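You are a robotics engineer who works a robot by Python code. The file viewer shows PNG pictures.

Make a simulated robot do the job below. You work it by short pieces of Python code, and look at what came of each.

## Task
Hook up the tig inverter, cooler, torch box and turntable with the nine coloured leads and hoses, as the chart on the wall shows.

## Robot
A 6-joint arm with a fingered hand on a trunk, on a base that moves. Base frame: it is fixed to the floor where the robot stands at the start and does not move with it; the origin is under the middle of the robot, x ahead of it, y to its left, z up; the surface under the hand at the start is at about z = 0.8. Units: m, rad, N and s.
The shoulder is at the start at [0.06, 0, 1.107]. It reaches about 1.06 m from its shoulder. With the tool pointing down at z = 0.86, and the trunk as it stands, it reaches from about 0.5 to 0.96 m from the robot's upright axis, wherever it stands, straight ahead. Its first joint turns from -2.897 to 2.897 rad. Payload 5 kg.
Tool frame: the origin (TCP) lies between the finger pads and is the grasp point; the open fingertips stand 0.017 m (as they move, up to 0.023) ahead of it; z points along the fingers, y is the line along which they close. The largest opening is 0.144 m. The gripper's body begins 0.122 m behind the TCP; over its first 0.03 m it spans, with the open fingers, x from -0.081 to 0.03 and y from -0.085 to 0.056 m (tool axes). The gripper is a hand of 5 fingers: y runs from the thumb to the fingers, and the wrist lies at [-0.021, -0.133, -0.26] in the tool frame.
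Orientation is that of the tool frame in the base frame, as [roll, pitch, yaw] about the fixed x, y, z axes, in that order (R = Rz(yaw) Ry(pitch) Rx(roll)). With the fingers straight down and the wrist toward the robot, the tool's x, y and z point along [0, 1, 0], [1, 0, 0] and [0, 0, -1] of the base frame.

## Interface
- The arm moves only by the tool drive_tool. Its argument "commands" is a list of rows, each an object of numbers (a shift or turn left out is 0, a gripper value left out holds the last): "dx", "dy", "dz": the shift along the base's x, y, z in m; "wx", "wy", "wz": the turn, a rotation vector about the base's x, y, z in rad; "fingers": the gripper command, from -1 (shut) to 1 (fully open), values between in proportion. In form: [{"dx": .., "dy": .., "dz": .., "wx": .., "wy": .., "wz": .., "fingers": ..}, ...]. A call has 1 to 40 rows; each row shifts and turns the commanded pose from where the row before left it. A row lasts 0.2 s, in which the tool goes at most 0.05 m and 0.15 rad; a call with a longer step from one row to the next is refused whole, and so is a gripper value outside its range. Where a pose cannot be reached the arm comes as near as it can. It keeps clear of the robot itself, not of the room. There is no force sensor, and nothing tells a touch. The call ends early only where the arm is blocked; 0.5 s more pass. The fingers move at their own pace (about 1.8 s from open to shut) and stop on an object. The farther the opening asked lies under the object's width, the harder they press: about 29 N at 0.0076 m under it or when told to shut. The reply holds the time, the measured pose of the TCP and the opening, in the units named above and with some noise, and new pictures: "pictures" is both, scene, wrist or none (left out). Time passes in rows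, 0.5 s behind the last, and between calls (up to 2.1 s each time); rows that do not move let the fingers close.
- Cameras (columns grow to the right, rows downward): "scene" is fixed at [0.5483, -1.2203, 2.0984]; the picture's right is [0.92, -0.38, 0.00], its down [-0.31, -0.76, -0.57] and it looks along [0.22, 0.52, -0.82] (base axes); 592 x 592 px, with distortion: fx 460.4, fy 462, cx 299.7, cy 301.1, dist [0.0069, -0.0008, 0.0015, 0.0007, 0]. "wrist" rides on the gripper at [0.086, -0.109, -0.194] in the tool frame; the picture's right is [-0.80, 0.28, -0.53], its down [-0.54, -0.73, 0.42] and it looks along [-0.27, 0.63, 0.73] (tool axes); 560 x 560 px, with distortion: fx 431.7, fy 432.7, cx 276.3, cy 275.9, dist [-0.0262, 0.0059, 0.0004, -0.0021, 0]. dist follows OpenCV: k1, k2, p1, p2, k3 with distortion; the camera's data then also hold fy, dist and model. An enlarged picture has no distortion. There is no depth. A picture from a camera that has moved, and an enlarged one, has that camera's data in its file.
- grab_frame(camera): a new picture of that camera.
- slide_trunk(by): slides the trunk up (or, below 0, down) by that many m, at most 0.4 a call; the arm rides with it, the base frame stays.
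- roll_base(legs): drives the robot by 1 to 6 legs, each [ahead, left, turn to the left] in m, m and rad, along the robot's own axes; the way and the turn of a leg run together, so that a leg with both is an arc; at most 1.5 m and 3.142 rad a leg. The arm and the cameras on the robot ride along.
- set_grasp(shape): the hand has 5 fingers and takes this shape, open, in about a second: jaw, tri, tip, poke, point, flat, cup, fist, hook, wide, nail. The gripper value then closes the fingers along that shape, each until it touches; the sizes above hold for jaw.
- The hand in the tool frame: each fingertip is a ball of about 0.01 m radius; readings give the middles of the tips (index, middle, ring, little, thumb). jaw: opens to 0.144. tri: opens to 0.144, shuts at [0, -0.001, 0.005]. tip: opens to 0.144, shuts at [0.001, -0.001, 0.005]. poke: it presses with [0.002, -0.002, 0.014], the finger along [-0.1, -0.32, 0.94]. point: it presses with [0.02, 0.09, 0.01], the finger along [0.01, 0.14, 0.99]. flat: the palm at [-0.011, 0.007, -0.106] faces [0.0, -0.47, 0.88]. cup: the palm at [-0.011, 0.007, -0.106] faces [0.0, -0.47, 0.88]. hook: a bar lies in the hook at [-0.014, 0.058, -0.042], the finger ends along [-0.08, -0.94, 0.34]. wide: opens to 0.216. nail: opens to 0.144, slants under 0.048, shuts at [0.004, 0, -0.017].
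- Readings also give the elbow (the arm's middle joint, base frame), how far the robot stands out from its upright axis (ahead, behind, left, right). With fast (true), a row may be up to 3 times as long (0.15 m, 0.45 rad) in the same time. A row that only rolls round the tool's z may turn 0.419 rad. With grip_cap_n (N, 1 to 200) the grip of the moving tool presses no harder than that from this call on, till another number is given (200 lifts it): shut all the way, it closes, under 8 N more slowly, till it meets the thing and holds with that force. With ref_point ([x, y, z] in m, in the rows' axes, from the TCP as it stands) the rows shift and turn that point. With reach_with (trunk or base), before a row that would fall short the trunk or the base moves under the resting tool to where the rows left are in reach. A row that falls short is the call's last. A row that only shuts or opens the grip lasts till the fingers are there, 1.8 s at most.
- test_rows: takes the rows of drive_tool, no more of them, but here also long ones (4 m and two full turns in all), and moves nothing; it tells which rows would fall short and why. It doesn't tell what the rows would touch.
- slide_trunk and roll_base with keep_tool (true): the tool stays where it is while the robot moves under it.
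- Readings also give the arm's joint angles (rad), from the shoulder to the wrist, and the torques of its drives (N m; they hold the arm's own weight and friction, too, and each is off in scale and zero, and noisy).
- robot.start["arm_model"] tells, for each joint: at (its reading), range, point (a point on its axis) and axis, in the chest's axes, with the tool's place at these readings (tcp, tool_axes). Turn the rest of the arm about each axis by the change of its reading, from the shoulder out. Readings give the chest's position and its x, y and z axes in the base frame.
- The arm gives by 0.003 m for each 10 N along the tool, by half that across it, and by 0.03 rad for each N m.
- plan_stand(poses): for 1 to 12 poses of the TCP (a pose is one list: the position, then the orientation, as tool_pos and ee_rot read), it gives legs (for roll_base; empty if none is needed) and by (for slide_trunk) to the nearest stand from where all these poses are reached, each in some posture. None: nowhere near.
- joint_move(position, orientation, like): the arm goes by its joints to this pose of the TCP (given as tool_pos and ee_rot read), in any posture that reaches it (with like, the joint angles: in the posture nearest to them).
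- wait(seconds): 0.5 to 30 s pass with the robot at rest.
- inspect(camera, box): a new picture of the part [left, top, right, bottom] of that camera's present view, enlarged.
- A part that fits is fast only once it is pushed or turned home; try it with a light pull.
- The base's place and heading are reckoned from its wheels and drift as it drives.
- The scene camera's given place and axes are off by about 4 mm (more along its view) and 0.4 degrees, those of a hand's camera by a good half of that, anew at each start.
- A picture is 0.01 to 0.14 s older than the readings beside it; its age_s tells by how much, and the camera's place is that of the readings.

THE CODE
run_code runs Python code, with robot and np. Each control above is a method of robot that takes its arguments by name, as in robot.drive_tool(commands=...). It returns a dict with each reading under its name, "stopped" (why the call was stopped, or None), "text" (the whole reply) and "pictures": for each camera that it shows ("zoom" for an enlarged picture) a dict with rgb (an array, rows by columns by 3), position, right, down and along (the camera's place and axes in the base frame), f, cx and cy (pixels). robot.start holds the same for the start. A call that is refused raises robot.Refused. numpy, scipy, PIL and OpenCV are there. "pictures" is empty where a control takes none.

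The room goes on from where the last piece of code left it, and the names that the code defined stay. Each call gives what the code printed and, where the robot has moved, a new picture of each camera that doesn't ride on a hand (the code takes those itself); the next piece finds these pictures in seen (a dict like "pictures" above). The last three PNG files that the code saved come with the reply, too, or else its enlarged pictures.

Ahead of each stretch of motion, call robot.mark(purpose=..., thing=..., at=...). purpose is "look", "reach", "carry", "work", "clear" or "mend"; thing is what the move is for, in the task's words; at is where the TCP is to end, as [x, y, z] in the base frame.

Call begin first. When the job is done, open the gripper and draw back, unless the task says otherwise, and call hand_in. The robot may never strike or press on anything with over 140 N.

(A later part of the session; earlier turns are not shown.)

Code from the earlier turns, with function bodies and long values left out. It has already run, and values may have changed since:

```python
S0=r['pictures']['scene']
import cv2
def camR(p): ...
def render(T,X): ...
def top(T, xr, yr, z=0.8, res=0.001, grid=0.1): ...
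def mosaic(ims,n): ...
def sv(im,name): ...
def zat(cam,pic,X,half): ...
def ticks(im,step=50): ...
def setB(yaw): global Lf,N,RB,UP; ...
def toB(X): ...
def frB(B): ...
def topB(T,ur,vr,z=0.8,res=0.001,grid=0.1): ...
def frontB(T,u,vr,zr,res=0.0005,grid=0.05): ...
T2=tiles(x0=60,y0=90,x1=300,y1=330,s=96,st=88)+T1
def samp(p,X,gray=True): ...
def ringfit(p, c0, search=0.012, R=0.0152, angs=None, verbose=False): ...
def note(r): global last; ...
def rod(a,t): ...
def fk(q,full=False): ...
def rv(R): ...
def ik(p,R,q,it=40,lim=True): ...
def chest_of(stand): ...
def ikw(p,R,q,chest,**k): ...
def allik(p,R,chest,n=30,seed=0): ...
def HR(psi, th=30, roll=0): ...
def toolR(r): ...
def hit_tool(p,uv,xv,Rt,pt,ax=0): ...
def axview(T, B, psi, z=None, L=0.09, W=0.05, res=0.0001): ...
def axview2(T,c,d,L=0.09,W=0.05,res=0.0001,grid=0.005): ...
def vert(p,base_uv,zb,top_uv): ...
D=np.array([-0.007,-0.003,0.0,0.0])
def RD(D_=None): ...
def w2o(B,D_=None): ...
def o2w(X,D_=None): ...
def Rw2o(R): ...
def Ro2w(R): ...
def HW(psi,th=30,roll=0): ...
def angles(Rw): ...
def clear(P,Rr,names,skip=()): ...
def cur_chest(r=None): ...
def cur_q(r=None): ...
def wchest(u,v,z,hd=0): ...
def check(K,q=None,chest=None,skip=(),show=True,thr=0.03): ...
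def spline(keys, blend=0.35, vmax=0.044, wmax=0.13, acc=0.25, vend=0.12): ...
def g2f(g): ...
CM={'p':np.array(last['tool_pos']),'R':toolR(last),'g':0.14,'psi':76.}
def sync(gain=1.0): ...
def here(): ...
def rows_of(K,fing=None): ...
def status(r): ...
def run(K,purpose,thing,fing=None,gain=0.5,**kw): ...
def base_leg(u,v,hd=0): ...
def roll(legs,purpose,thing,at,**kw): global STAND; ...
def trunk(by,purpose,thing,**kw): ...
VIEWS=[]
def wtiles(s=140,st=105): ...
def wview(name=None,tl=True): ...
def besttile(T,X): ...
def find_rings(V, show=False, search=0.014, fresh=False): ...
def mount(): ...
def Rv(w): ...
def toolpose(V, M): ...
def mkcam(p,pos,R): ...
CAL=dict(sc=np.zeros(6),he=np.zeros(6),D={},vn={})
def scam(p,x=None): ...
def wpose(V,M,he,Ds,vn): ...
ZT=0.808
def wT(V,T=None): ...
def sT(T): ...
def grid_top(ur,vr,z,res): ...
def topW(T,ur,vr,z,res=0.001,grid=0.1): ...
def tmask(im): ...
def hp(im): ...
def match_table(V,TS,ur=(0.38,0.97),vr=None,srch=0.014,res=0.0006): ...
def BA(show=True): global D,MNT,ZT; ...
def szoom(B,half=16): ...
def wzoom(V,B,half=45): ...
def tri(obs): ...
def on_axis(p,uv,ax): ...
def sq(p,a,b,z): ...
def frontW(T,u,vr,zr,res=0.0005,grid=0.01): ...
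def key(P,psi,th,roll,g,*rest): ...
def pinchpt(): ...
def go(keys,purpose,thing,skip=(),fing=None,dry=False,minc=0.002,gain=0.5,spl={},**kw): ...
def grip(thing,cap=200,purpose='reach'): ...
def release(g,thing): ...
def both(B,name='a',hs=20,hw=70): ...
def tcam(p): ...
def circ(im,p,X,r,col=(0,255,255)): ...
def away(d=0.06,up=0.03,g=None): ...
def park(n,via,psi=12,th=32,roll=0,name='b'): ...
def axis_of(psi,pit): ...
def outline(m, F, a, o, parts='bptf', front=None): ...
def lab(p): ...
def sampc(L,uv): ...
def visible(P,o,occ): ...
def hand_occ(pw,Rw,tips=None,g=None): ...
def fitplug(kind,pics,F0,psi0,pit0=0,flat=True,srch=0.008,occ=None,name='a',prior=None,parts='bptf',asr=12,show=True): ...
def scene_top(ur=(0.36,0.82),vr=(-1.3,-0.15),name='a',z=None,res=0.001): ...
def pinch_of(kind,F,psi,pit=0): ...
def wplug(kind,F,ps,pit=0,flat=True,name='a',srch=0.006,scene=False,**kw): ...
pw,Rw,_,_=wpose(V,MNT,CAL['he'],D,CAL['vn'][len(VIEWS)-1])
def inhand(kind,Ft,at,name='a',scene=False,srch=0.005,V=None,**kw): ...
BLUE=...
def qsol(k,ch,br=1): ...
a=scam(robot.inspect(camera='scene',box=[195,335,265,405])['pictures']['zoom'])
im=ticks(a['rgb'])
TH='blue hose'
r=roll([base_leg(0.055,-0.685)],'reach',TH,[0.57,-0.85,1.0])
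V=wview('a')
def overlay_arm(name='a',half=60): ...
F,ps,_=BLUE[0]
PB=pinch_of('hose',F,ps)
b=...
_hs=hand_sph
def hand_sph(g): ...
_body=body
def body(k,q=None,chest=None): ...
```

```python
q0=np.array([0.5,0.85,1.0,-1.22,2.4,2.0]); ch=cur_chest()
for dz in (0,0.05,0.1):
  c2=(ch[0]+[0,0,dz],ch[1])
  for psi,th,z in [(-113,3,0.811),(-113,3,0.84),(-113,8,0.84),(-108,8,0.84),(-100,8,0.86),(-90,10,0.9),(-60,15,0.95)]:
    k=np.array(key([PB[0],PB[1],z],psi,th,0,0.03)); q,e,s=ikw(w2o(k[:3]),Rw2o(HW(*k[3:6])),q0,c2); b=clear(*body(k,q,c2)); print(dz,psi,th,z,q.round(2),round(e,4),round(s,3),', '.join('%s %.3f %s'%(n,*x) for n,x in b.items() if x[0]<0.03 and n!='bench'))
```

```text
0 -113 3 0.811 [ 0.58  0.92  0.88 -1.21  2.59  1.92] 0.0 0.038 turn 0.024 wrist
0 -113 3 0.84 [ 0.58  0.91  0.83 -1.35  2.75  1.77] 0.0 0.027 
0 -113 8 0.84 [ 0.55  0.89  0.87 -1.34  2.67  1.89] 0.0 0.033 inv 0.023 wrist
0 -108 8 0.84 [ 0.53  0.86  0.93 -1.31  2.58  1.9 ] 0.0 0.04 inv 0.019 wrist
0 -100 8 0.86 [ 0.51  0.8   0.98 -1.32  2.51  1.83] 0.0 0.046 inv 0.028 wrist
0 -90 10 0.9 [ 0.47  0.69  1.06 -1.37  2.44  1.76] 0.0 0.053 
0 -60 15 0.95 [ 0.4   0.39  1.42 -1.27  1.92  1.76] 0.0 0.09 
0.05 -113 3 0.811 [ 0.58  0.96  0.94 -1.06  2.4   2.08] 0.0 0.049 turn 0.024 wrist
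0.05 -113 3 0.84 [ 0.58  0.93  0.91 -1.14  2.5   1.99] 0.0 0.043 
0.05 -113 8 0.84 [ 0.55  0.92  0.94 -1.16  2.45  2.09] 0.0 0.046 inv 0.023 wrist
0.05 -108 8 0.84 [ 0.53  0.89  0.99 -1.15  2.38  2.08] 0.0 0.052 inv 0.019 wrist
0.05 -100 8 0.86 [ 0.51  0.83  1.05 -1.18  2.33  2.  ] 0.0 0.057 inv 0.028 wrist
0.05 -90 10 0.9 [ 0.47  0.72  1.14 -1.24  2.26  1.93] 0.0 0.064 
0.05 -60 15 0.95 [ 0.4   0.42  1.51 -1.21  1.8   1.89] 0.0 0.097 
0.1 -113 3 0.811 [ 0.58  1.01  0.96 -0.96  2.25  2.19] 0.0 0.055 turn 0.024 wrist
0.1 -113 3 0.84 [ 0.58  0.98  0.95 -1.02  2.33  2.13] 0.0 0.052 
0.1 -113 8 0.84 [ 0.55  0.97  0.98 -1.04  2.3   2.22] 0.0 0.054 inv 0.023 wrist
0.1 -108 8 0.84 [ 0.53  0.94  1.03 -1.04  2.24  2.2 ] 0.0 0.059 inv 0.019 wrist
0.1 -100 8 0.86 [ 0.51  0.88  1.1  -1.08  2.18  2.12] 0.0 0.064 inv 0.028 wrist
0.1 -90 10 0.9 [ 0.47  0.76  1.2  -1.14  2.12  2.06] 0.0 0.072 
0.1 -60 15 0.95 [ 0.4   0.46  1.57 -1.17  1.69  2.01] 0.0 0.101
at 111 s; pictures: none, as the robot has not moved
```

```python
def go(keys,purpose,thing,skip=(),fing=None,dry=False,minc=0.002,gain=0.5,spl={},**kw):
    K=spline([here()]+keys,**spl); Q,E,b=check(K,skip=skip)
    bad=[n for n,x in b.items() if x[0]<minc]
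    if dry: return K
    if E.max()>0.001 or bad: raise RuntimeError('check failed %s'%bad)
    t=robot.test_rows(commands=rows_of(K,fing)[:40])
    if 'every row is in reach' not in t['text']: print(t['text']); raise RuntimeError('test_rows')
    return run(K,purpose,thing,fing=fing,gain=gain,**kw)
go([key([0.56,-0.98,0.95],-50,18,0,0.06),key([PB[0]-0.003,PB[1]+0.005,0.875],-95,9,0,0.03),key([PB[0],PB[1],0.84],-111,6,0,0.028)],'reach',TH)
print(last['fingertips'])
V=wview(tl=False); a=robot.inspect(camera='wrist',box=[180,280,360,460])['pictures']['zoom']; im=np.array(a['rgb'])
for i in (0,4): circ(im,tcam(a),last['fingertips'][i],0.01)
b=szoom([PB[0],PB[1],0.84],28); sv(mosaic([im,b['rgb']],2),'a')
```

```text
rows 21 ikerr 0.0000@6 dqmax 0.13 qmin [ 0.18 -0.46  0.88 -1.33  0.72  1.17] qmax [ 0.55  0.88  2.27 -0.64  2.66  1.91] qend [ 0.55  0.88  0.88 -1.33  2.66  1.85]
   near: inv 0.026(wrist@19)
t 118.6 stopped None tcp [ 0.5777 -1.0585  0.8447] ang [-111.2    6.1   -0.1] gap 0.0288 q [ 0.56  0.88  0.87 -1.34  2.67  1.84] tq [  0.19 -32.82 -14.13  -0.85   0.19  -0.01] chest [ 0.057 -0.687  0.948]
   err mm [ 0.9 -1.9  0.3] deg [-0.09  0.13 -0.25]
[[0.0028, 0.0254, -0.016], [-0.0119, -0.0051, -0.0664], [-0.0349, -0.0098, -0.0791], [-0.052, -0.0117, -0.0868], [0.003, -0.0254, -0.0192]]
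at 119 s; pictures: scene, a.png
```

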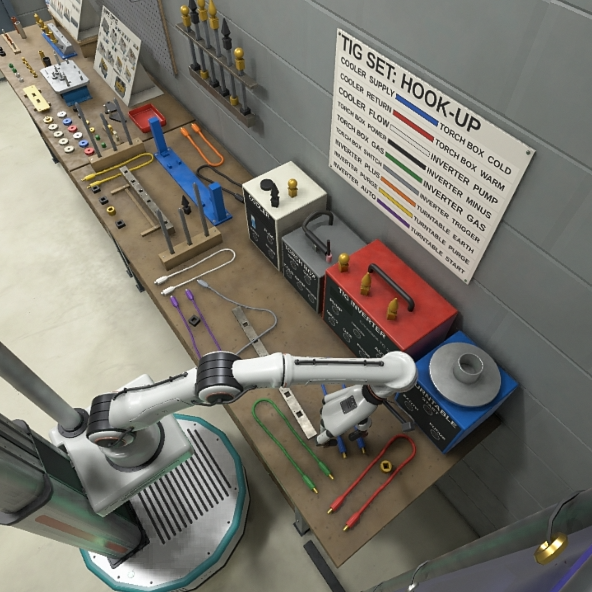

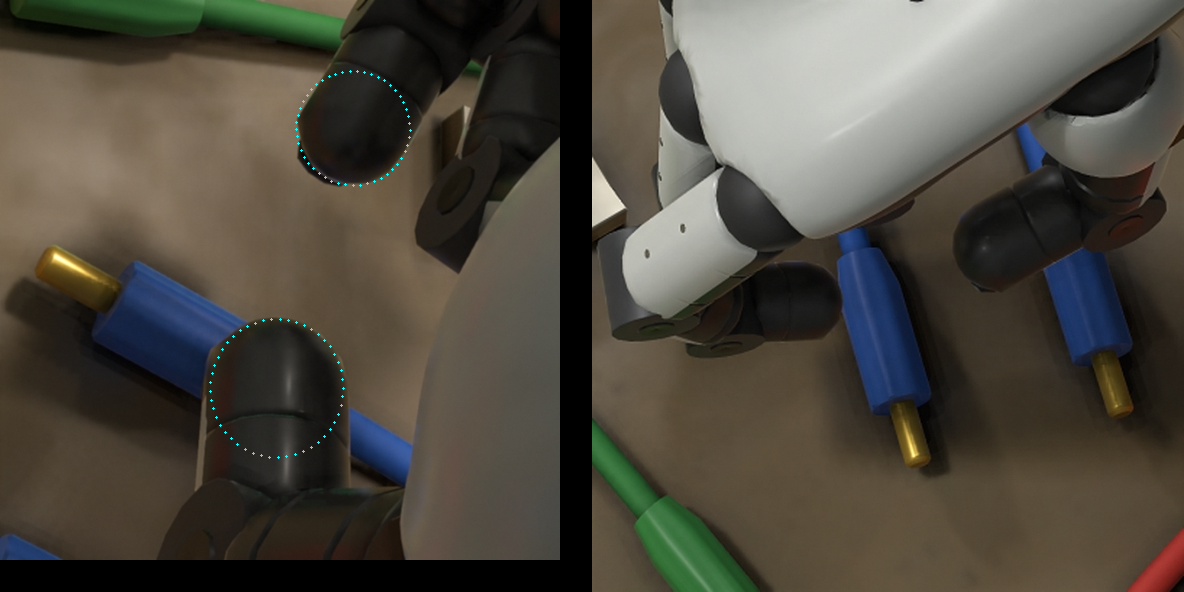

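```python
G=np.array([0.003,0,-0.0176]); _hs2=hand_sph; SHAPE='nail'
def hand_sph(g):
    n,S=_hs2(g)
    if SHAPE=='nail' and g<0.06:
        h=g/2; S=S.copy()
        S[0,:3]=(0.003,h+0.01,-0.016); S[1,:3]=(0.003,h+0.027,-0.029); S[2,:3]=(0.005,0.05+0.4*h,-0.058)
        S[5,:3]=(0.003,-h-0.01,-0.019); S[6,:3]=(0.002,-h-0.036,-0.036); S[7,:3]=(0.001,-0.045-0.6*h,-0.058); S[8,:3]=(0,-0.05-0.28*h,-0.08)
    return n,S
VIEWS.pop()
o=wplug('hose',F,ps,scene=True,name='b'); VIEWS.pop()
PB=pinch_of('hose',o[0],o[1]); PB[2]=ZT+0.0105; print(PB)
go([key(PB+[0,0,0.012],o[1],6,0,0.028,0.02),key(PB,o[1],6,0,0.028,0.008)],'reach',TH,gain=0,skip=['bench'])
print(last['fingertips'])
o=wplug('hose',o[0],o[1],scene=True,name='a')
```

```text
plug face [ 0.57   -1.0741  0.807 ] psi -112.8 pitch -0.1 n [54, 59] inl 0.90 sd mm [0.03 0.04 0.08] [0.1 0.2]
   in tool: face [0.0137 0.001  0.0398] axis [0.994 0.027 0.109] pinch pt [-0.0061  0.0006  0.0556] along 0.0169 tool [ 0.5774 -1.0578  0.8452]
[ 0.5769 -1.0575  0.8104]
rows 5 ikerr 0.0000@2 dqmax 0.07 qmin [ 0.55  0.88  0.88 -1.32  2.45  1.86] qmax [ 0.56  0.92  0.94 -1.13  2.65  2.07] qend [ 0.56  0.92  0.94 -1.13  2.45  2.07]
   near: turn 0.011(wrist@5), flat 0.024(rPIP@5), inv 0.024(wrist@2)
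t 120.1 stopped None tcp [ 0.5797 -1.056   0.7997] ang [-112.7    5.9    1.3] gap 0.0288 q [ 0.56  0.9   0.95 -1.11  2.42  2.08] tq [ -0.09 -26.27 -10.09  -0.1    0.29  -0.24] chest [ 0.057 -0.687  0.948]
   err mm [2.3 0.4 7.1] deg [-0.41 -1.22  0.15]
[[0.0028, 0.0254, -0.016], [-0.0119, -0.0051, -0.0664], [-0.0349, -0.0098, -0.0791], [-0.052, -0.0117, -0.0868], [0.003, -0.0254, -0.0192]]
plug face [ 0.5697 -1.0741  0.8075] psi -112.7 pitch -0.3 n [59, 63] inl 0.90 sd mm [0.03 0.04 0.07] [0.1 0.1]
   in tool: face [ 0.0203  0.002  -0.0057] axis [0.994 0.001 0.107] pinch pt [-0.0011  0.0019  0.0099] along 0.0184 tool [ 0.5792 -1.0569  0.7998]
at 120 s; pictures: scene, b.png, a.png
```

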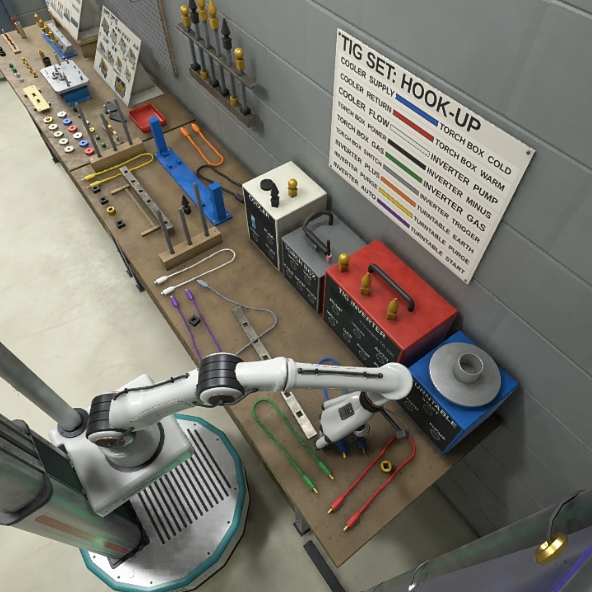

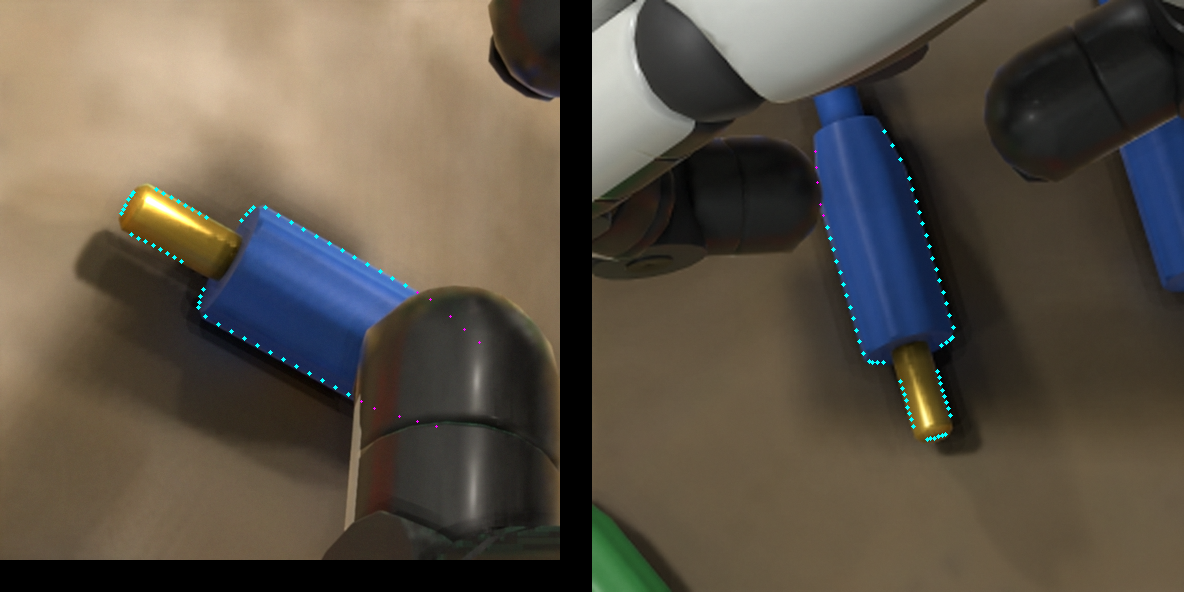

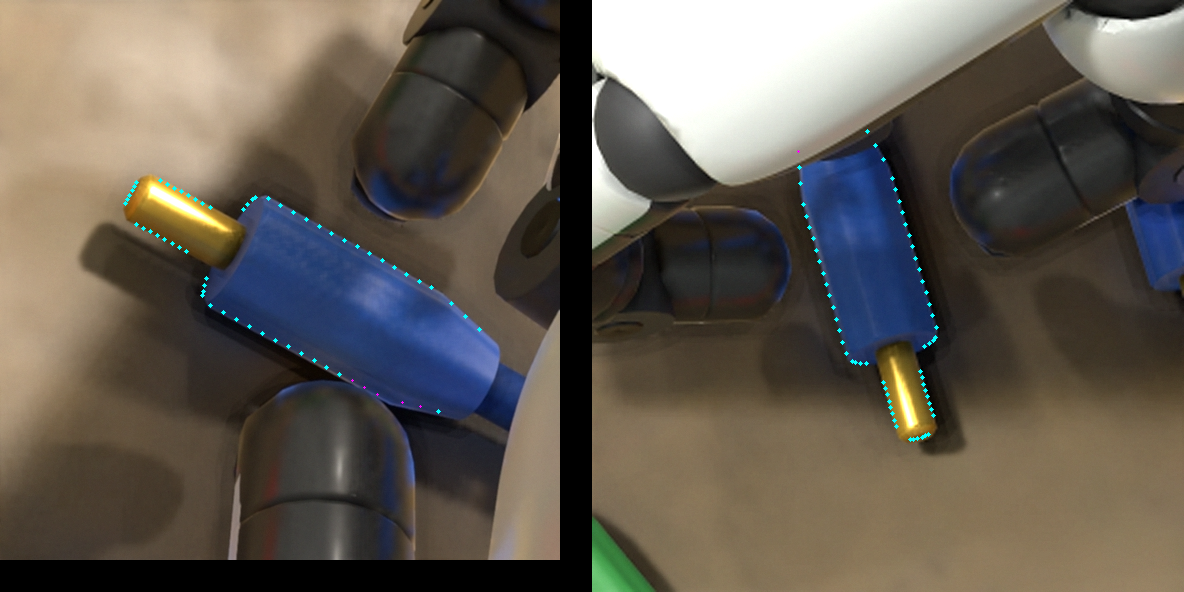

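```python
VIEWS.pop()
a=robot.inspect(camera='wrist',box=[130,330,360,560])['pictures']['zoom']; b=szoom([0.6,-1.05,0.82],22); c=szoom([0.73,-1.04,1.03],35); d=szoom([0.54,-1.0,0.82],22)
sv(mosaic([np.clip(x['rgb']*1.3,0,255).astype(np.uint8) for x in (a,b,c,d)],2),'a')
```

```text
at 120 s; pictures: a.png
```

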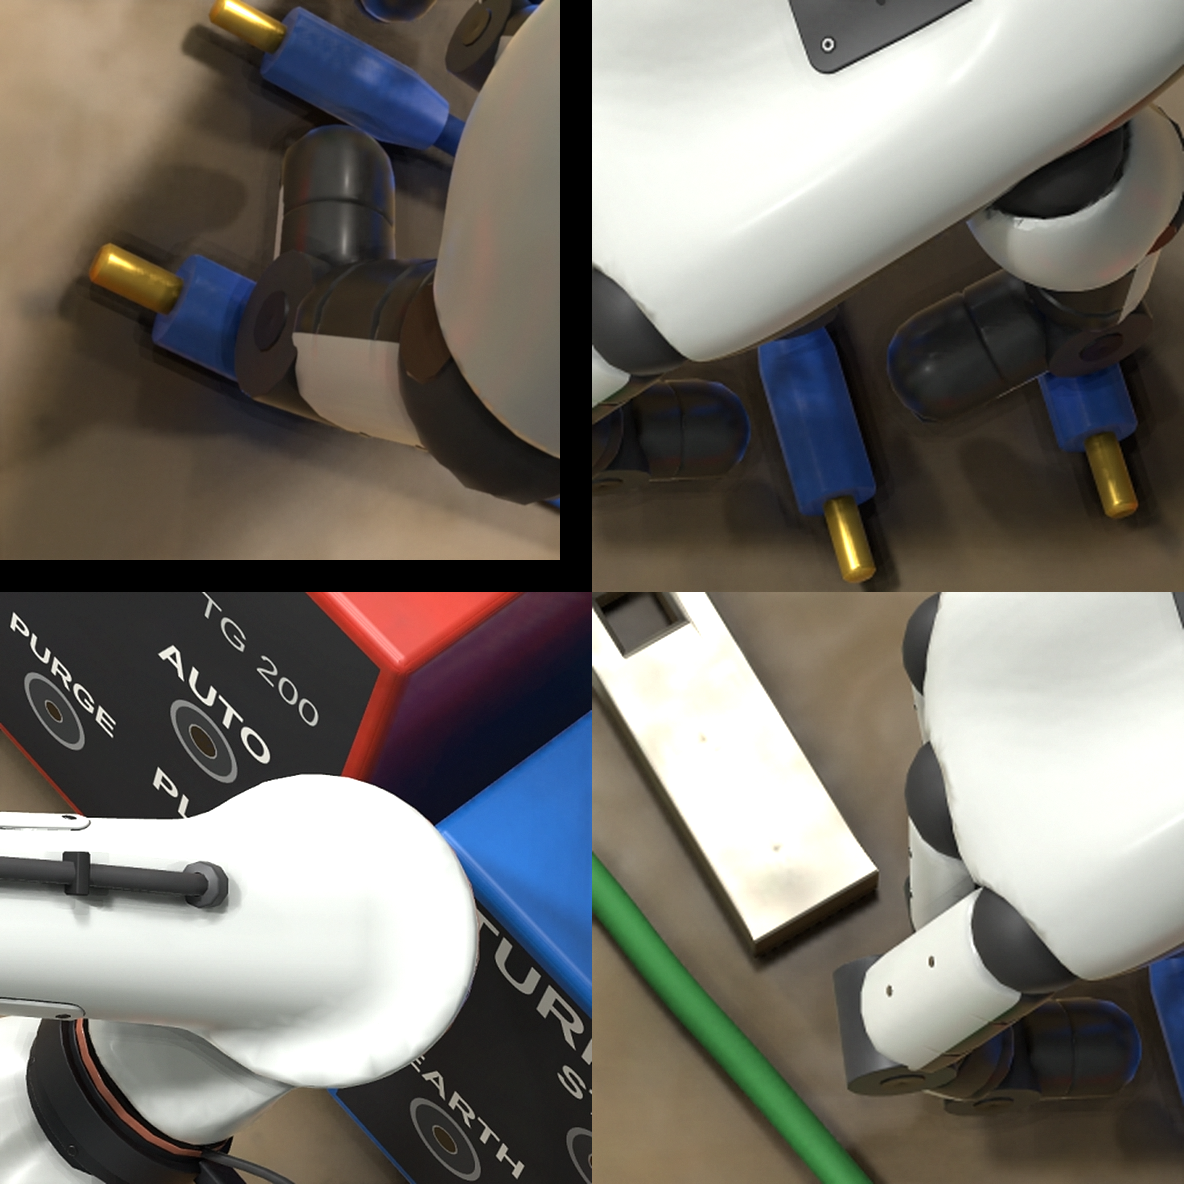

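```python
k=here(); k[2]=0.845
go([k],'mend',TH,skip=['bench'])
def shape(s):
    global SHAPE,G
    r=note(robot.set_grasp(shape=s)); SHAPE=s; CM['g']=0.14; G=np.array([0.003,0,-0.0176]) if s=='nail' else np.array([0.001,0,0.0045]); status(r)
shape('tip')
F,ps=o[0],o[1]; PB=pinch_of('hose',F,ps); PB[2]=ZT+0.009
robot.mark(purpose='reach',thing=TH,at=[round(float(x),3) for x in w2o(PB)])
r=note(robot.drive_tool(commands=[{'fingers':round(g2f(0.032),3)}])); CM['g']=0.032
go([key(PB+[0,0,0.01],ps,4,-2,0.031,0.02),key(PB,ps,4,-2,0.031,0.008)],'reach',TH,gain=0,skip=['bench'])
def tipsw():
    pw=o2w(last['tool_pos']); Rw=Ro2w(toolR(last)); print('   tips world',[(pw+Rw@np.array(last['fingertips'][i])).round(4) for i in (0,4)],last['fingertips'][0],last['fingertips'][4])
tipsw()
o=wplug('hose',F,ps,scene=True,name='a'); VIEWS.pop()
```

```text
rows 4 ikerr 0.0000@3 dqmax 0.07 qmin [ 0.56  0.89  0.87 -1.33  2.45  1.86] qmax [ 0.56  0.92  0.94 -1.13  2.68  2.07] qend [ 0.56  0.89  0.87 -1.33  2.68  1.86]
   near: turn 0.011(wrist@0), flat 0.024(rPIP@0), inv 0.025(wrist@0)
t 121.3 stopped None tcp [ 0.5772 -1.0556  0.8469] ang [-112.6    5.8    0.3] gap 0.0304 q [ 0.56  0.88  0.87 -1.33  2.68  1.86] tq [ -0.45 -32.08 -13.67  -0.73   0.25  -0.09] chest [ 0.057 -0.688  0.948]
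   err mm [-0.1  0.9  1.9] deg [ 0.1  -0.32  0.15]
t 122.2 stopped None tcp [ 0.5771 -1.0556  0.8465] ang [-112.7    5.8    0.1] gap 0.1393 q [ 0.56  0.88  0.87 -1.33  2.68  1.85] tq [  0.07 -32.56 -14.12  -0.78   0.13   0.01] chest [ 0.057 -0.688  0.948]
rows 4 ikerr 0.0000@2 dqmax 0.03 qmin [ 0.56  0.88  0.84 -1.34  2.66  1.81] qmax [ 0.57  0.95  0.88 -1.3   2.71  1.87] qend [ 0.57  0.95  0.85 -1.3   2.67  1.85]
   near: turn 0.011(wrist@4), inv 0.028(wrist@4)
t 126.2 stopped None tcp [ 0.5783 -1.0577  0.8177] ang [-112.6    4.4   -1.7] gap 0.0312 q [ 0.57  0.95  0.83 -1.32  2.69  1.83] tq [  0.46 -28.95 -10.96  -0.42   0.05  -0.09] chest [ 0.057 -0.688  0.948]
   err mm [ 1.  -1.3  4.4] deg [-0.43 -0.1   0.1 ]
   tips world [array([ 0.5538, -1.0482,  0.8124]), array([ 0.6021, -1.0678,  0.8129])] [0.0002, 0.026, 0.0061] [-0.0001, -0.026, 0.004]
plug face [ 0.5697 -1.074   0.8078] psi -112.6 pitch -0.2 n [58, 62] inl 0.93 sd mm [0.03 0.05 0.07] [0.1 0.1]
   in tool: face [0.0175 0.0011 0.0111] axis [0.997 0.001 0.08 ] pinch pt [-0.0004  0.0011  0.0053] along 0.017 tool [ 0.578  -1.0577  0.8175]
at 126 s; pictures: scene, a.png
```

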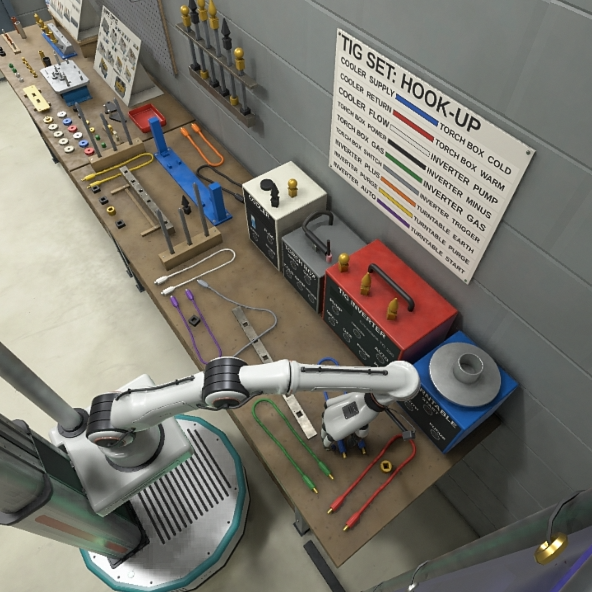

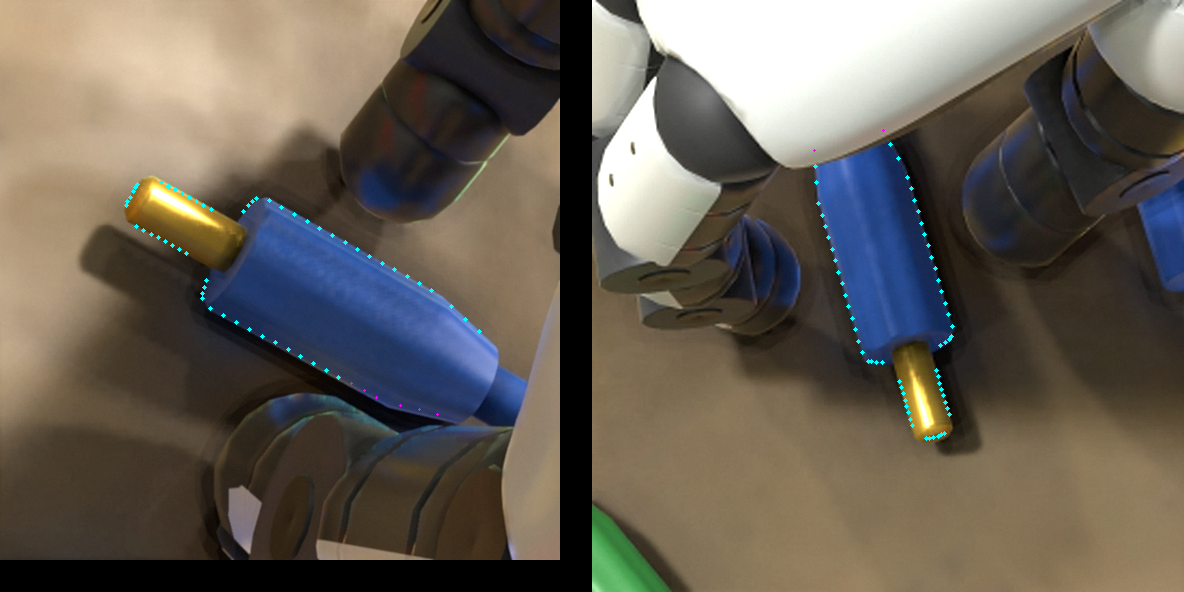

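```python
grip(TH,cap=8); tipsw()
o=wplug('hose',o[0],o[1],scene=True,name='a',flat=False,srch=0.002,asr=3); VIEWS.pop()
g=CM['g']
go([key(PB+[0,0.002,0.02],-111,5,-2,g,0.01),key(PB+[0.0,0.02,0.06],-95,12,0,g,0.02)],'carry',TH,fing='hold',skip=['bench']); tipsw()
VIEWS.append(None); o2=inhand('hose',o[3],o[4],scene=True,name='b',asr=12); VIEWS[:]=[v for v in VIEWS[:-1] if v is not None]
```

```text
t 127.7 stopped None tcp [ 0.5796 -1.0577  0.8183] ang [-112.7    4.4   -1.3] gap 0.0048 q [ 0.57  0.95  0.83 -1.32  2.68  1.84] tq [  0.67 -26.83  -9.9   -0.24   0.5   -0.18] chest [ 0.057 -0.688  0.948]
   tips [0.0011, 0.0124, 0.0062] [0.0002, -0.0194, 0.0053]
   tips world [array([ 0.5674, -1.0543,  0.8125]), array([ 0.5971, -1.0657,  0.8126])] [0.0011, 0.0124, 0.0062] [0.0002, -0.0194, 0.0053]
plug face [ 0.5723 -1.0744  0.8086] psi -116.5 pitch 2.8 n [29, 36] inl 0.91 sd mm [0.07 0.11 0.13] [0.2 0.4]
   in tool: face [ 0.0167 -0.0001  0.0108] axis [0.997 0.067 0.029] pinch pt [-0.0001 -0.0012  0.0059] along 0.0158 tool [ 0.5792 -1.0584  0.8182]
rows 8 ikerr 0.0000@4 dqmax 0.07 qmin [ 0.44  0.7   0.85 -1.36  2.36  1.8 ] qmax [ 0.57  0.95  1.14 -1.27  2.71  1.97] qend [ 0.44  0.7   1.14 -1.27  2.36  1.97]
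   near: turn 0.011(wrist@0), inv 0.012(wrist@4)
t 129.7 stopped None tcp [ 0.5768 -1.0354  0.8738] ang [-94.8  12.2  -0.2] gap 0.0054 q [ 0.44  0.7   1.14 -1.28  2.37  1.97] tq [  0.51 -29.93 -14.45  -1.54   0.12  -0.02] chest [ 0.057 -0.688  0.948]
   err mm [0.1 0.2 0.7] deg [-0.19  0.22  0.16]
   tips world [array([ 0.5643, -1.0367,  0.868 ]), array([ 0.5956, -1.0383,  0.8694])] [0.0011, 0.0124, 0.0062] [0.0004, -0.019, 0.0045]
plug face [ 0.5777 -1.0556  0.8657] psi -92.4 pitch 10.3 n [46, 46] inl 0.98 sd mm [0.03 0.04 0.08] [0.1 0.3]
   in tool: face [ 0.0173 -0.003   0.0119] axis [ 0.999 -0.041  0.033] pinch pt [-0.0003 -0.0023  0.0068] along 0.0167 tool [ 0.5764 -1.0359  0.8736]
at 130 s; pictures: scene, a.png, b.png
```

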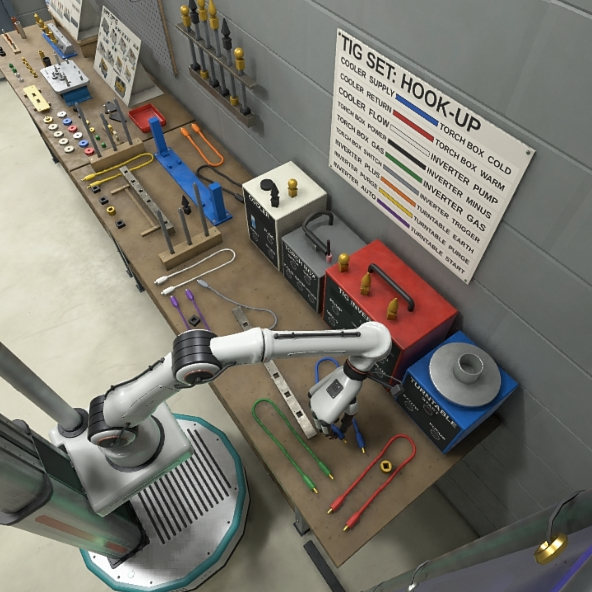

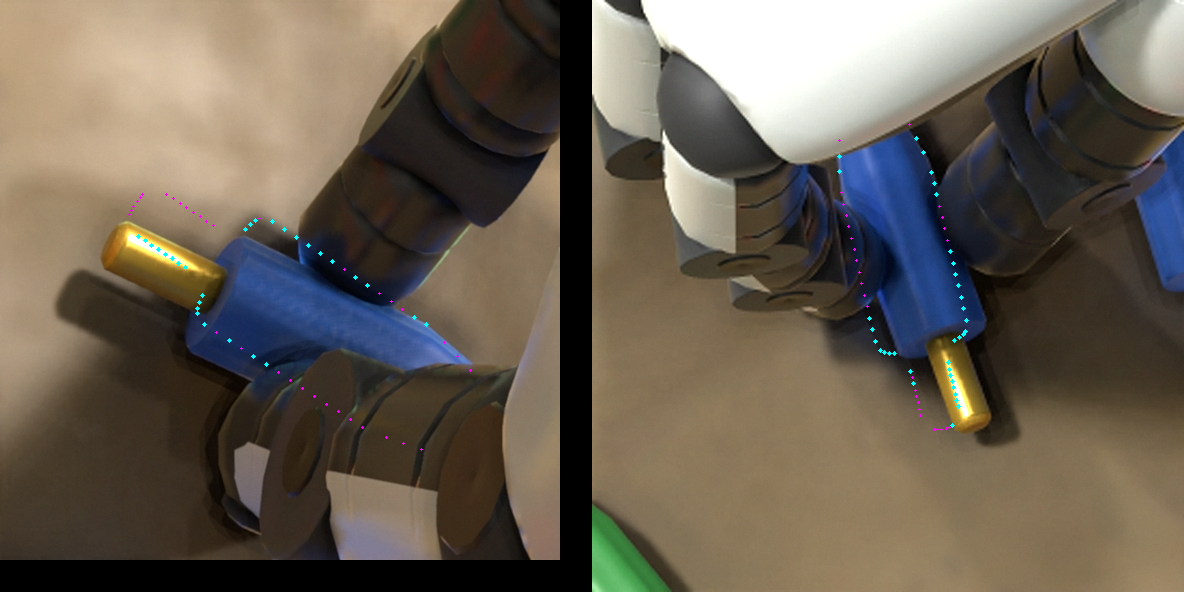

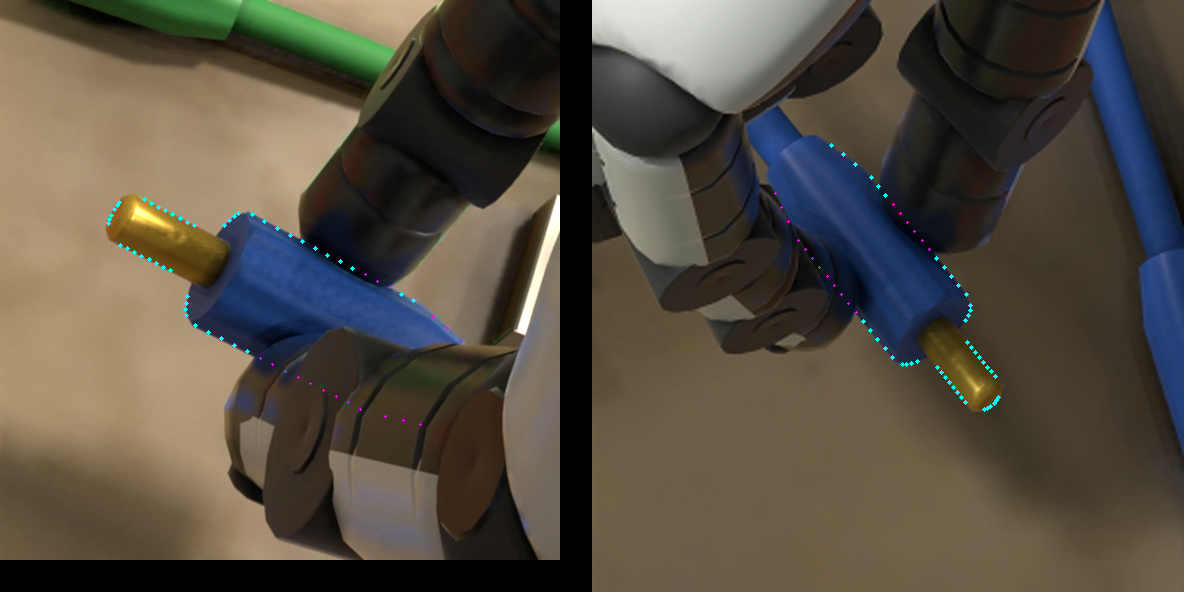

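```python
def inhand(kind,Ft,at,name='a',scene=False,srch=0.005,keep=False,**kw):
    V=dict(w=robot.grab_frame(camera='wrist')['pictures']['wrist'],p=np.array(last['tool_pos']),R=toolR(last)); pw,Rw,_,_=wpose(V,MNT,CAL['he'],D,np.zeros(6)); a=Rw@at
    tips=np.array(last['fingertips']); ym=(tips[0][1]+tips[4][1])/2
    def prior(y):
        aa=Rw.T@axis_of(y[3],y[4]); f=Rw.T@(y[:3]-pw); c=f-aa*np.dot(f-G,aa); return [(c[1]-ym-0.0008)/0.0007]
    o=wplug(kind,pw+Rw@Ft,np.degrees(np.arctan2(a[1],a[0])),np.degrees(np.arcsin(a[2])),flat=False,name=name,srch=srch,scene=scene,prior=prior,**kw)
    if not keep: VIEWS.pop()
    return o
def smooth(K,n=7):
    P=np.vstack([np.repeat(K[:1],n-1,0),K,np.repeat(K[-1:],n-1,0)]); return np.stack([np.convolve(P[:,j],np.ones(n)/n,'valid') for j in range(7)],1)
def go(keys,purpose,thing,skip=(),fing=None,dry=False,minc=0.002,gain=0.5,spl={},sm=0,start=None,q=None,chest=None,**kw):
    K=spline([here() if start is None else list(start)]+keys,**spl)
    if sm: K=smooth(K,sm)
    Q,E,b=check(K,q,chest,skip=skip); go.Q=Q
    bad=[n for n,x in b.items() if x[0]<minc]
    if dry: return K
    if E.max()>0.001 or bad: raise RuntimeError('check failed %s'%bad)
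    t=robot.test_rows(commands=rows_of(K,fing)[:40])
    if 'every row is in reach' not in t['text']: print(t['text']); raise RuntimeError('test_rows')
    return run(K,purpose,thing,fing=fing,gain=gain,**kw)
print(len(VIEWS),[ (len(V.get('rings',{})),V.get('tab') is not None) for V in VIEWS])
keys=[key([0.585,-0.99,1.0],-55,30,0,g),key([0.61,-1.01,1.25],-15,70,0,g),key([0.62,-1.04,1.46],0,85,0,g,None,0.25),key([0.65,-0.41,1.46],0,85,0,g)]
K=go(keys,'carry',TH,fing='hold',sm=7,dry=True); print(go.Q[::4].round(2))
K2=go([key([0.65,-0.40,1.36],0,85,0,g),key([0.66,-0.48,1.15],0,55,0,g),key([0.69,-0.516,0.9],0,15,0,g),key([0.69,-0.516,0.815],0,5,0,g)],'carry',TH,dry=True,start=K[-1],q=go.Q[-1]); print(go.Q[::4].round(2))
```

```text
23 [(0, True), (0, True), (13, True), (11, True), (9, False), (0, False), (0, False), (0, False), (11, False), (0, False), (11, False), (0, False), (0, False), (9, False), (0, False), (7, False), (0, False), (3, True), (0, False), (0, False), (0, False), (0, False), (8, True)]
rows 41 ikerr 0.0000@32 dqmax 0.23 qmin [-1.   -0.47  0.99 -2.22  0.46  1.79] qmax [ 0.56  0.69  1.95 -0.55  2.36  2.31] qend [-1.    0.23  0.99 -2.22  2.05  2.06]
   near: 
[[ 0.44  0.69  1.14 -1.27  2.36  1.97]
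 [ 0.4   0.63  1.22 -1.29  2.29  1.99]
 [ 0.28  0.37  1.48 -1.35  2.04  2.05]
 [ 0.18  0.01  1.79 -1.43  1.65  2.16]
 [ 0.28 -0.31  1.95 -1.39  1.08  2.27]
 [ 0.54 -0.39  1.82 -0.81  0.5   1.99]
 [ 0.42 -0.43  1.68 -0.7   0.54  1.9 ]
 [-0.2  -0.45  1.67 -1.5   1.09  2.3 ]
 [-0.71 -0.22  1.49 -1.95  1.67  2.27]
 [-0.94  0.09  1.17 -2.15  1.96  2.14]
 [-1.    0.23  1.   -2.22  2.04  2.06]]
rows 18 ikerr 0.0000@0 dqmax 0.12 qmin [-1.    0.05  0.99 -2.22  1.72  1.78] qmax [-0.53  0.57  1.66 -1.12  2.05  2.34] qend [-0.53  0.57  1.46 -1.12  1.72  1.78]
   near: cooler 0.005(cam@18), bench 0.026(iDIP@18)
[[-1.    0.23  0.99 -2.22  2.05  2.06]
 [-1.    0.13  1.37 -2.14  2.03  2.32]
 [-0.86  0.05  1.62 -1.74  1.87  2.3 ]
 [-0.68  0.2   1.64 -1.37  1.73  2.08]
 [-0.54  0.51  1.49 -1.15  1.72  1.82]]
at 130 s; pictures: none, as the robot has not moved
```

```python
FAST=dict(vmax=0.048,wmax=0.145,acc=0.4,vend=0.3)
go(keys,'carry',TH,fing='hold',sm=7,spl=FAST); tipsw()
P=pinchpt(); a=szoom([P[0],P[1],1.05],75); im=ticks(a['rgb'])
for z in (0.8,0.85,0.9,1.1,1.3): circ(im,a,[P[0],P[1],z],0.004)
sv(im,'b')
o3=inhand('hose',o2[3],o2[4],scene=False,name='a',asr=12)
```

```text
rows 36 ikerr 0.0000@13 dqmax 0.23 qmin [-1.   -0.46  0.99 -2.22  0.47  1.84] qmax [ 0.54  0.69  1.94 -0.62  2.36  2.31] qend [-1.    0.23  0.99 -2.22  2.05  2.06]
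   near: 
t 137.9 stopped None tcp [ 0.6459 -0.4097  1.4595] ang [ 0.1 85.1  0.1] gap 0.0001 q [-0.99  0.22  1.   -2.21  2.03  2.07] tq [ -0.03 -20.29 -13.75  -3.38  -2.83  -0.17] chest [ 0.057 -0.686  0.947]
   err mm [0.5 0.3 0.1] deg [ 0.12 -0.14  0.06]
   tips world [array([ 0.6522, -0.4145,  1.4625]), array([ 0.6512, -0.3981,  1.4589])] [0.0035, 0.0048, 0.006] [-0.0002, -0.0116, 0.0054]
plug face [ 0.6676 -0.4052  1.4783] psi 41.7 pitch 80.9 n [16] inl 0.81 sd mm [1.37 0.66 0.48] [9.  0.7]
   in tool: face [ 0.0206 -0.0048  0.0204] axis [ 0.994 -0.105  0.034] pinch pt [-0.0008 -0.0026  0.0152] along 0.0205 tool [ 0.6456 -0.41    1.4595]
at 139 s; pictures: scene, b.png, a.png
```

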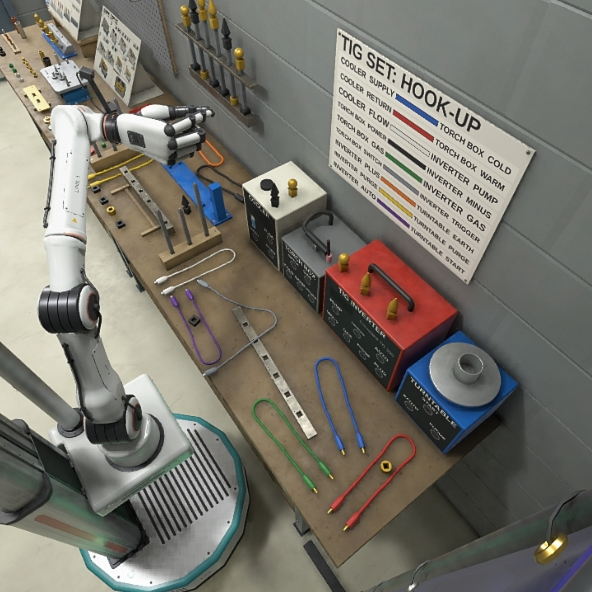

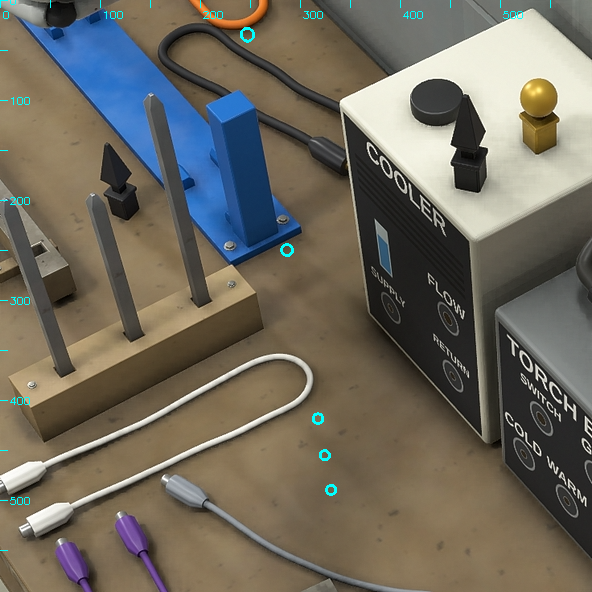

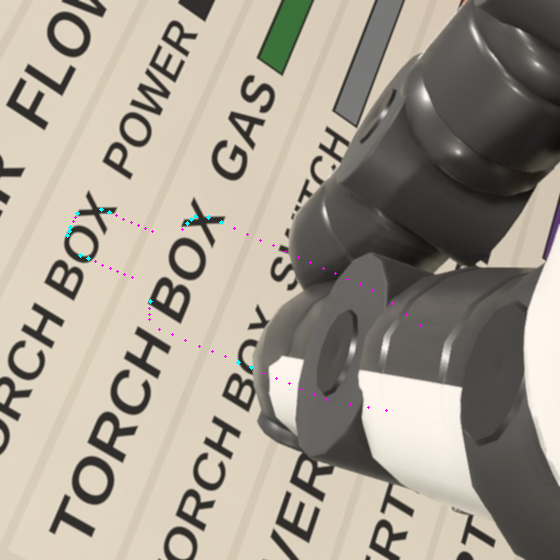

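```python
scene_top(vr=(-1.3,-0.2),name='a')
BL2=[fitplug('hose',[szoom(F0,16)],F0,ps_,name=None,srch=0.015,asr=21) for F0,ps_ in [(BLUE[0][0],-113),(BLUE[1][0],-113)]]
sv(szoom([0.6,-1.05,0.81],30)['rgb'],'b')
```

```text
plug face [ 0.5711 -1.0671  0.8083] psi -106.0 pitch -0.0 n [64] inl 1.00 sd mm [0.07 0.08 0.2 ] [0.1 0.2]
plug face [ 0.62   -1.096   0.8083] psi -112.8 pitch -0.0 n [64] inl 1.00 sd mm [0.08 0.08 0.2 ] [0.1 0.2]
at 145 s; pictures: a.png, b.png
```

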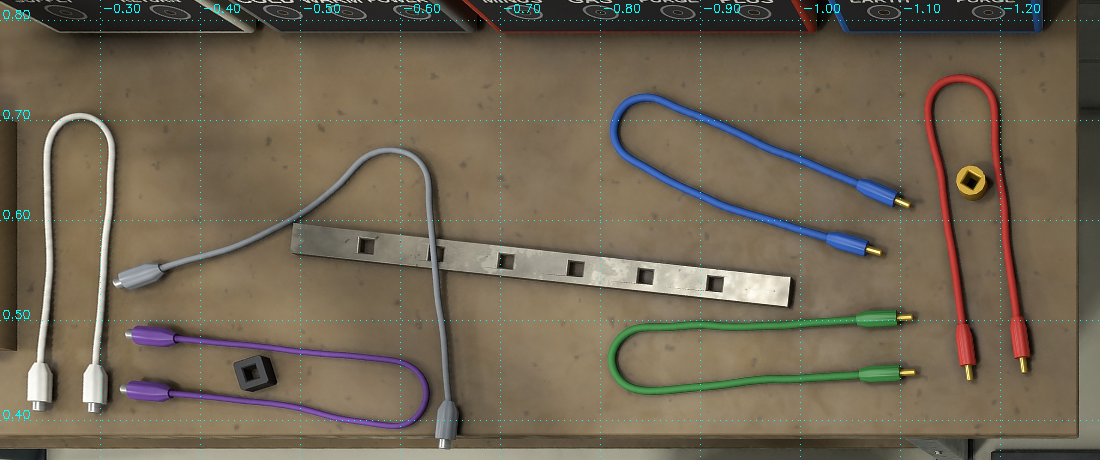

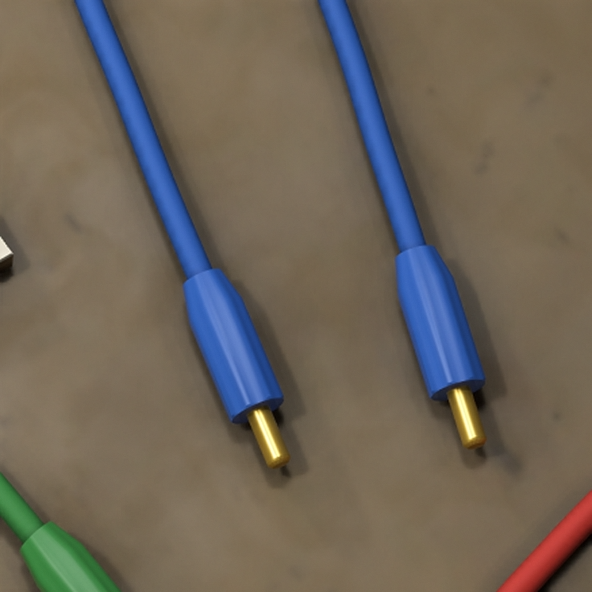

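```python
robot.mark(purpose='mend',thing=TH,at=[round(float(x),3) for x in w2o([0.55,-1.0,1.25])])
shape('nail')
go([key([0.6,-0.7,1.38],0,90,0,0.05),key([0.55,-1.0,1.25],0,103,12,0.016)],'mend',TH,spl=FAST,grip_cap_n=200)
print(last['fingertips'])
pw=o2w(last['tool_pos']); Rw=Ro2w(toolR(last)); a=szoom(pw+Rw@[0,0,-0.035],36); print('view dir in tool',Rw.T@(a['position']-pw)/np.linalg.norm(a['position']-pw))
ys=np.arange(-0.075,0.075,0.000125); zs=np.arange(-0.075,0.01,0.000125)
X=np.stack(np.broadcast_arrays(np.array(0.003),ys[None,:],zs[:,None]),-1); im=np.clip(render([a],X@Rw.T+pw)*1.5,0,255).astype(np.uint8)
for k in range(40,1200,80): im[::8,k]=(0,255,255)
for k in range(40,680,80): im[k,::8]=(0,255,255)
for i in (0,4): t=last['fingertips'][i]; cv2.circle(im,(int((t[1]+0.075)/0.000125),int((t[2]+0.075)/0.000125)),80,(255,0,0),1)
sv(im,'a'); b=robot.inspect(camera='wrist',box=[200,300,340,440])['pictures']['zoom']; sv(b['rgb'],'b')
```

```text
t 146.3 stopped None tcp [ 0.6458 -0.4094  1.4593] ang [ 0.1 85.1  0. ] gap 0.1319 q [-0.99  0.22  1.   -2.21  2.03  2.07] tq [  0.29 -20.37 -13.7   -3.54  -2.77  -0.21] chest [ 0.057 -0.686  0.947]
rows 15 ikerr 0.5189@14 dqmax 2.92 qmin [-0.99 -0.68  0.99 -2.86 -0.37  2.  ] qmax [0.73 0.23 2.37 0.06 2.04 3.  ] qend [ 0.69 -0.53  2.37  0.06 -0.37  2.  ]
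   near: 
Traceback (most recent call last):
  File "code64", line 4, in <module>
    go([key([0.6,-0.7,1.38],0,90,0,0.05),key([0.55,-1.0,1.25],0,103,12,0.016)],'mend',TH,spl=FAST,grip_cap_n=200)
    ~~^^^^^^^^^^^^^^^^^^^^^^^^^^^^^^^^^^^^^^^^^^^^^^^^^^^^^^^^^^^^^^^^^^^^^^^^^^^^^^^^^^^^^^^^^^^^^^^^^^^^^^^^^^^
  File "code61", line 18, in go
    if E.max()>0.001 or bad: raise RuntimeError('check failed %s'%bad)
                             ^^^^^^^^^^^^^^^^^^^^^^^^^^^^^^^^^^^^^^^^^
RuntimeError: check failed []
at 146 s; pictures: scene
```

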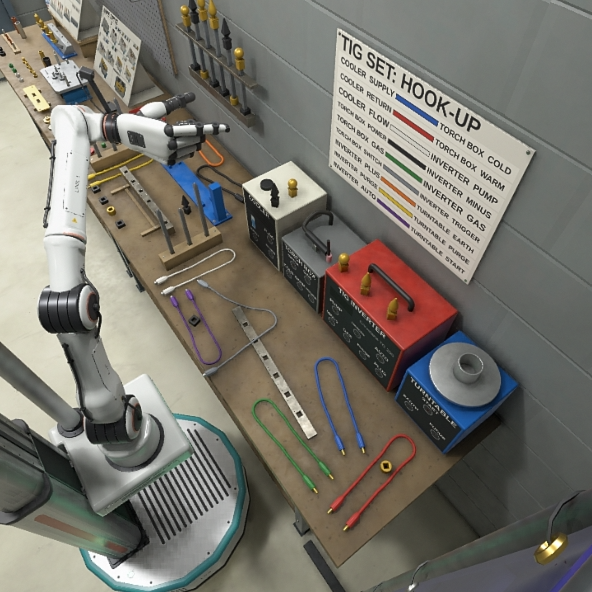

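```python
best=[]
for psi,th,ro,z in [(-10,85,0,1.35),(0,95,0,1.42),(-10,95,15,1.38),(-15,95,20,1.35),(-20,100,15,1.35),(0,100,15,1.44)]:
    K=spline([here(),key([0.63,-1.0,z],psi,th,ro,0.016)],**FAST); Q,E,b=check(K,show=False); d=scam(S0)['position']-K[-1][:3]; print(psi,th,ro,z,E.max().round(4),Q.min(0).round(2),Q.max(0).round(2),(HW(psi,th,ro).T@d/np.linalg.norm(d)).round(2))
```

```text
-10 85 0 1.35 0.0 [-0.99 -0.44  0.99 -2.21  0.46  2.06] [ 0.44  0.23  1.9  -1.42  2.04  2.72] [ 0.79  0.41 -0.45]
0 95 0 1.42 0.0 [-0.99 -0.46  0.99 -2.21  0.08  2.06] [ 0.58  0.23  1.85 -1.17  2.04  2.77] [ 0.84  0.37 -0.4 ]
-10 95 15 1.38 0.0 [-0.99 -0.42  0.99 -2.21  0.51  2.06] [ 0.42  0.23  1.83 -1.29  2.04  2.87] [ 0.93  0.2  -0.31]
-15 95 20 1.35 0.0 [-0.99 -0.39  0.99 -2.21  0.67  2.06] [ 0.35  0.23  1.85 -1.42  2.04  3.  ] [ 0.96  0.13 -0.26]
-20 100 15 1.35 0.0821 [-0.99 -0.36  0.99 -2.21  0.86  2.06] [ 0.28  0.23  1.9  -1.8   2.04  3.  ] [ 0.96  0.24 -0.14]
0 100 15 1.44 0.0 [-0.99 -0.44  0.99 -2.21  0.28  2.06] [ 0.54  0.23  1.76 -0.62  2.04  2.7 ] [ 0.93  0.16 -0.33]
at 146 s; pictures: none, as the robot has not moved
```

```python
go([key([0.63,-1.0,1.38],-10,93,15,0.016)],'mend',TH,spl=FAST,grip_cap_n=200)
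print(last['fingertips'])
pw=o2w(last['tool_pos']); Rw=Ro2w(toolR(last)); a=szoom(pw+Rw@[0,0,-0.035],46)
ys=np.arange(-0.075,0.075,0.000125); zs=np.arange(-0.075,0.01,0.000125)
X=np.stack(np.broadcast_arrays(np.array(0.003),ys[None,:],zs[:,None]),-1); im=np.clip(render([a],X@Rw.T+pw)*1.5,0,255).astype(np.uint8)
for k in range(40,1200,80): im[::8,k]=(0,255,255)
for k in range(40,680,80): im[k,::8]=(0,255,255)
for i in (0,4): t=last['fingertips'][i]; cv2.circle(im,(int((t[1]+0.075)/0.000125),int((t[2]+0.075)/0.000125)),80,(255,0,0),1)
sv(im,'a'); b=robot.inspect(camera='wrist',box=[200,300,340,440])['pictures']['zoom']; sv(b['rgb'],'b')
```

```text
rows 14 ikerr 0.0000@8 dqmax 0.16 qmin [-0.99 -0.41  0.99 -2.21  0.52  2.06] qmax [ 0.42  0.23  1.81 -1.19  2.04  2.74] qend [ 0.42 -0.32  1.78 -1.19  0.52  2.74]
   near: 
t 152.3 stopped None tcp [ 0.6473 -1.0029  1.3773] ang [-9.7 93.  15.1] gap 0.0153 q [ 0.43 -0.32  1.78 -1.18  0.51  2.74] tq [  0.28 -11.61 -19.45  -1.75  -2.08  -0.28] chest [ 0.056 -0.686  0.948]
   err mm [-0.3 -0.4 -0.7] deg [ 0.11 -0.02  0.26]
[[0.0042, 0.0185, -0.0156], [-0.0124, -0.0057, -0.0665], [-0.0358, -0.0098, -0.0776], [-0.0514, -0.012, -0.0882], [0.003, -0.0186, -0.0169]]
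at 152 s; pictures: scene, a.png, b.png
```

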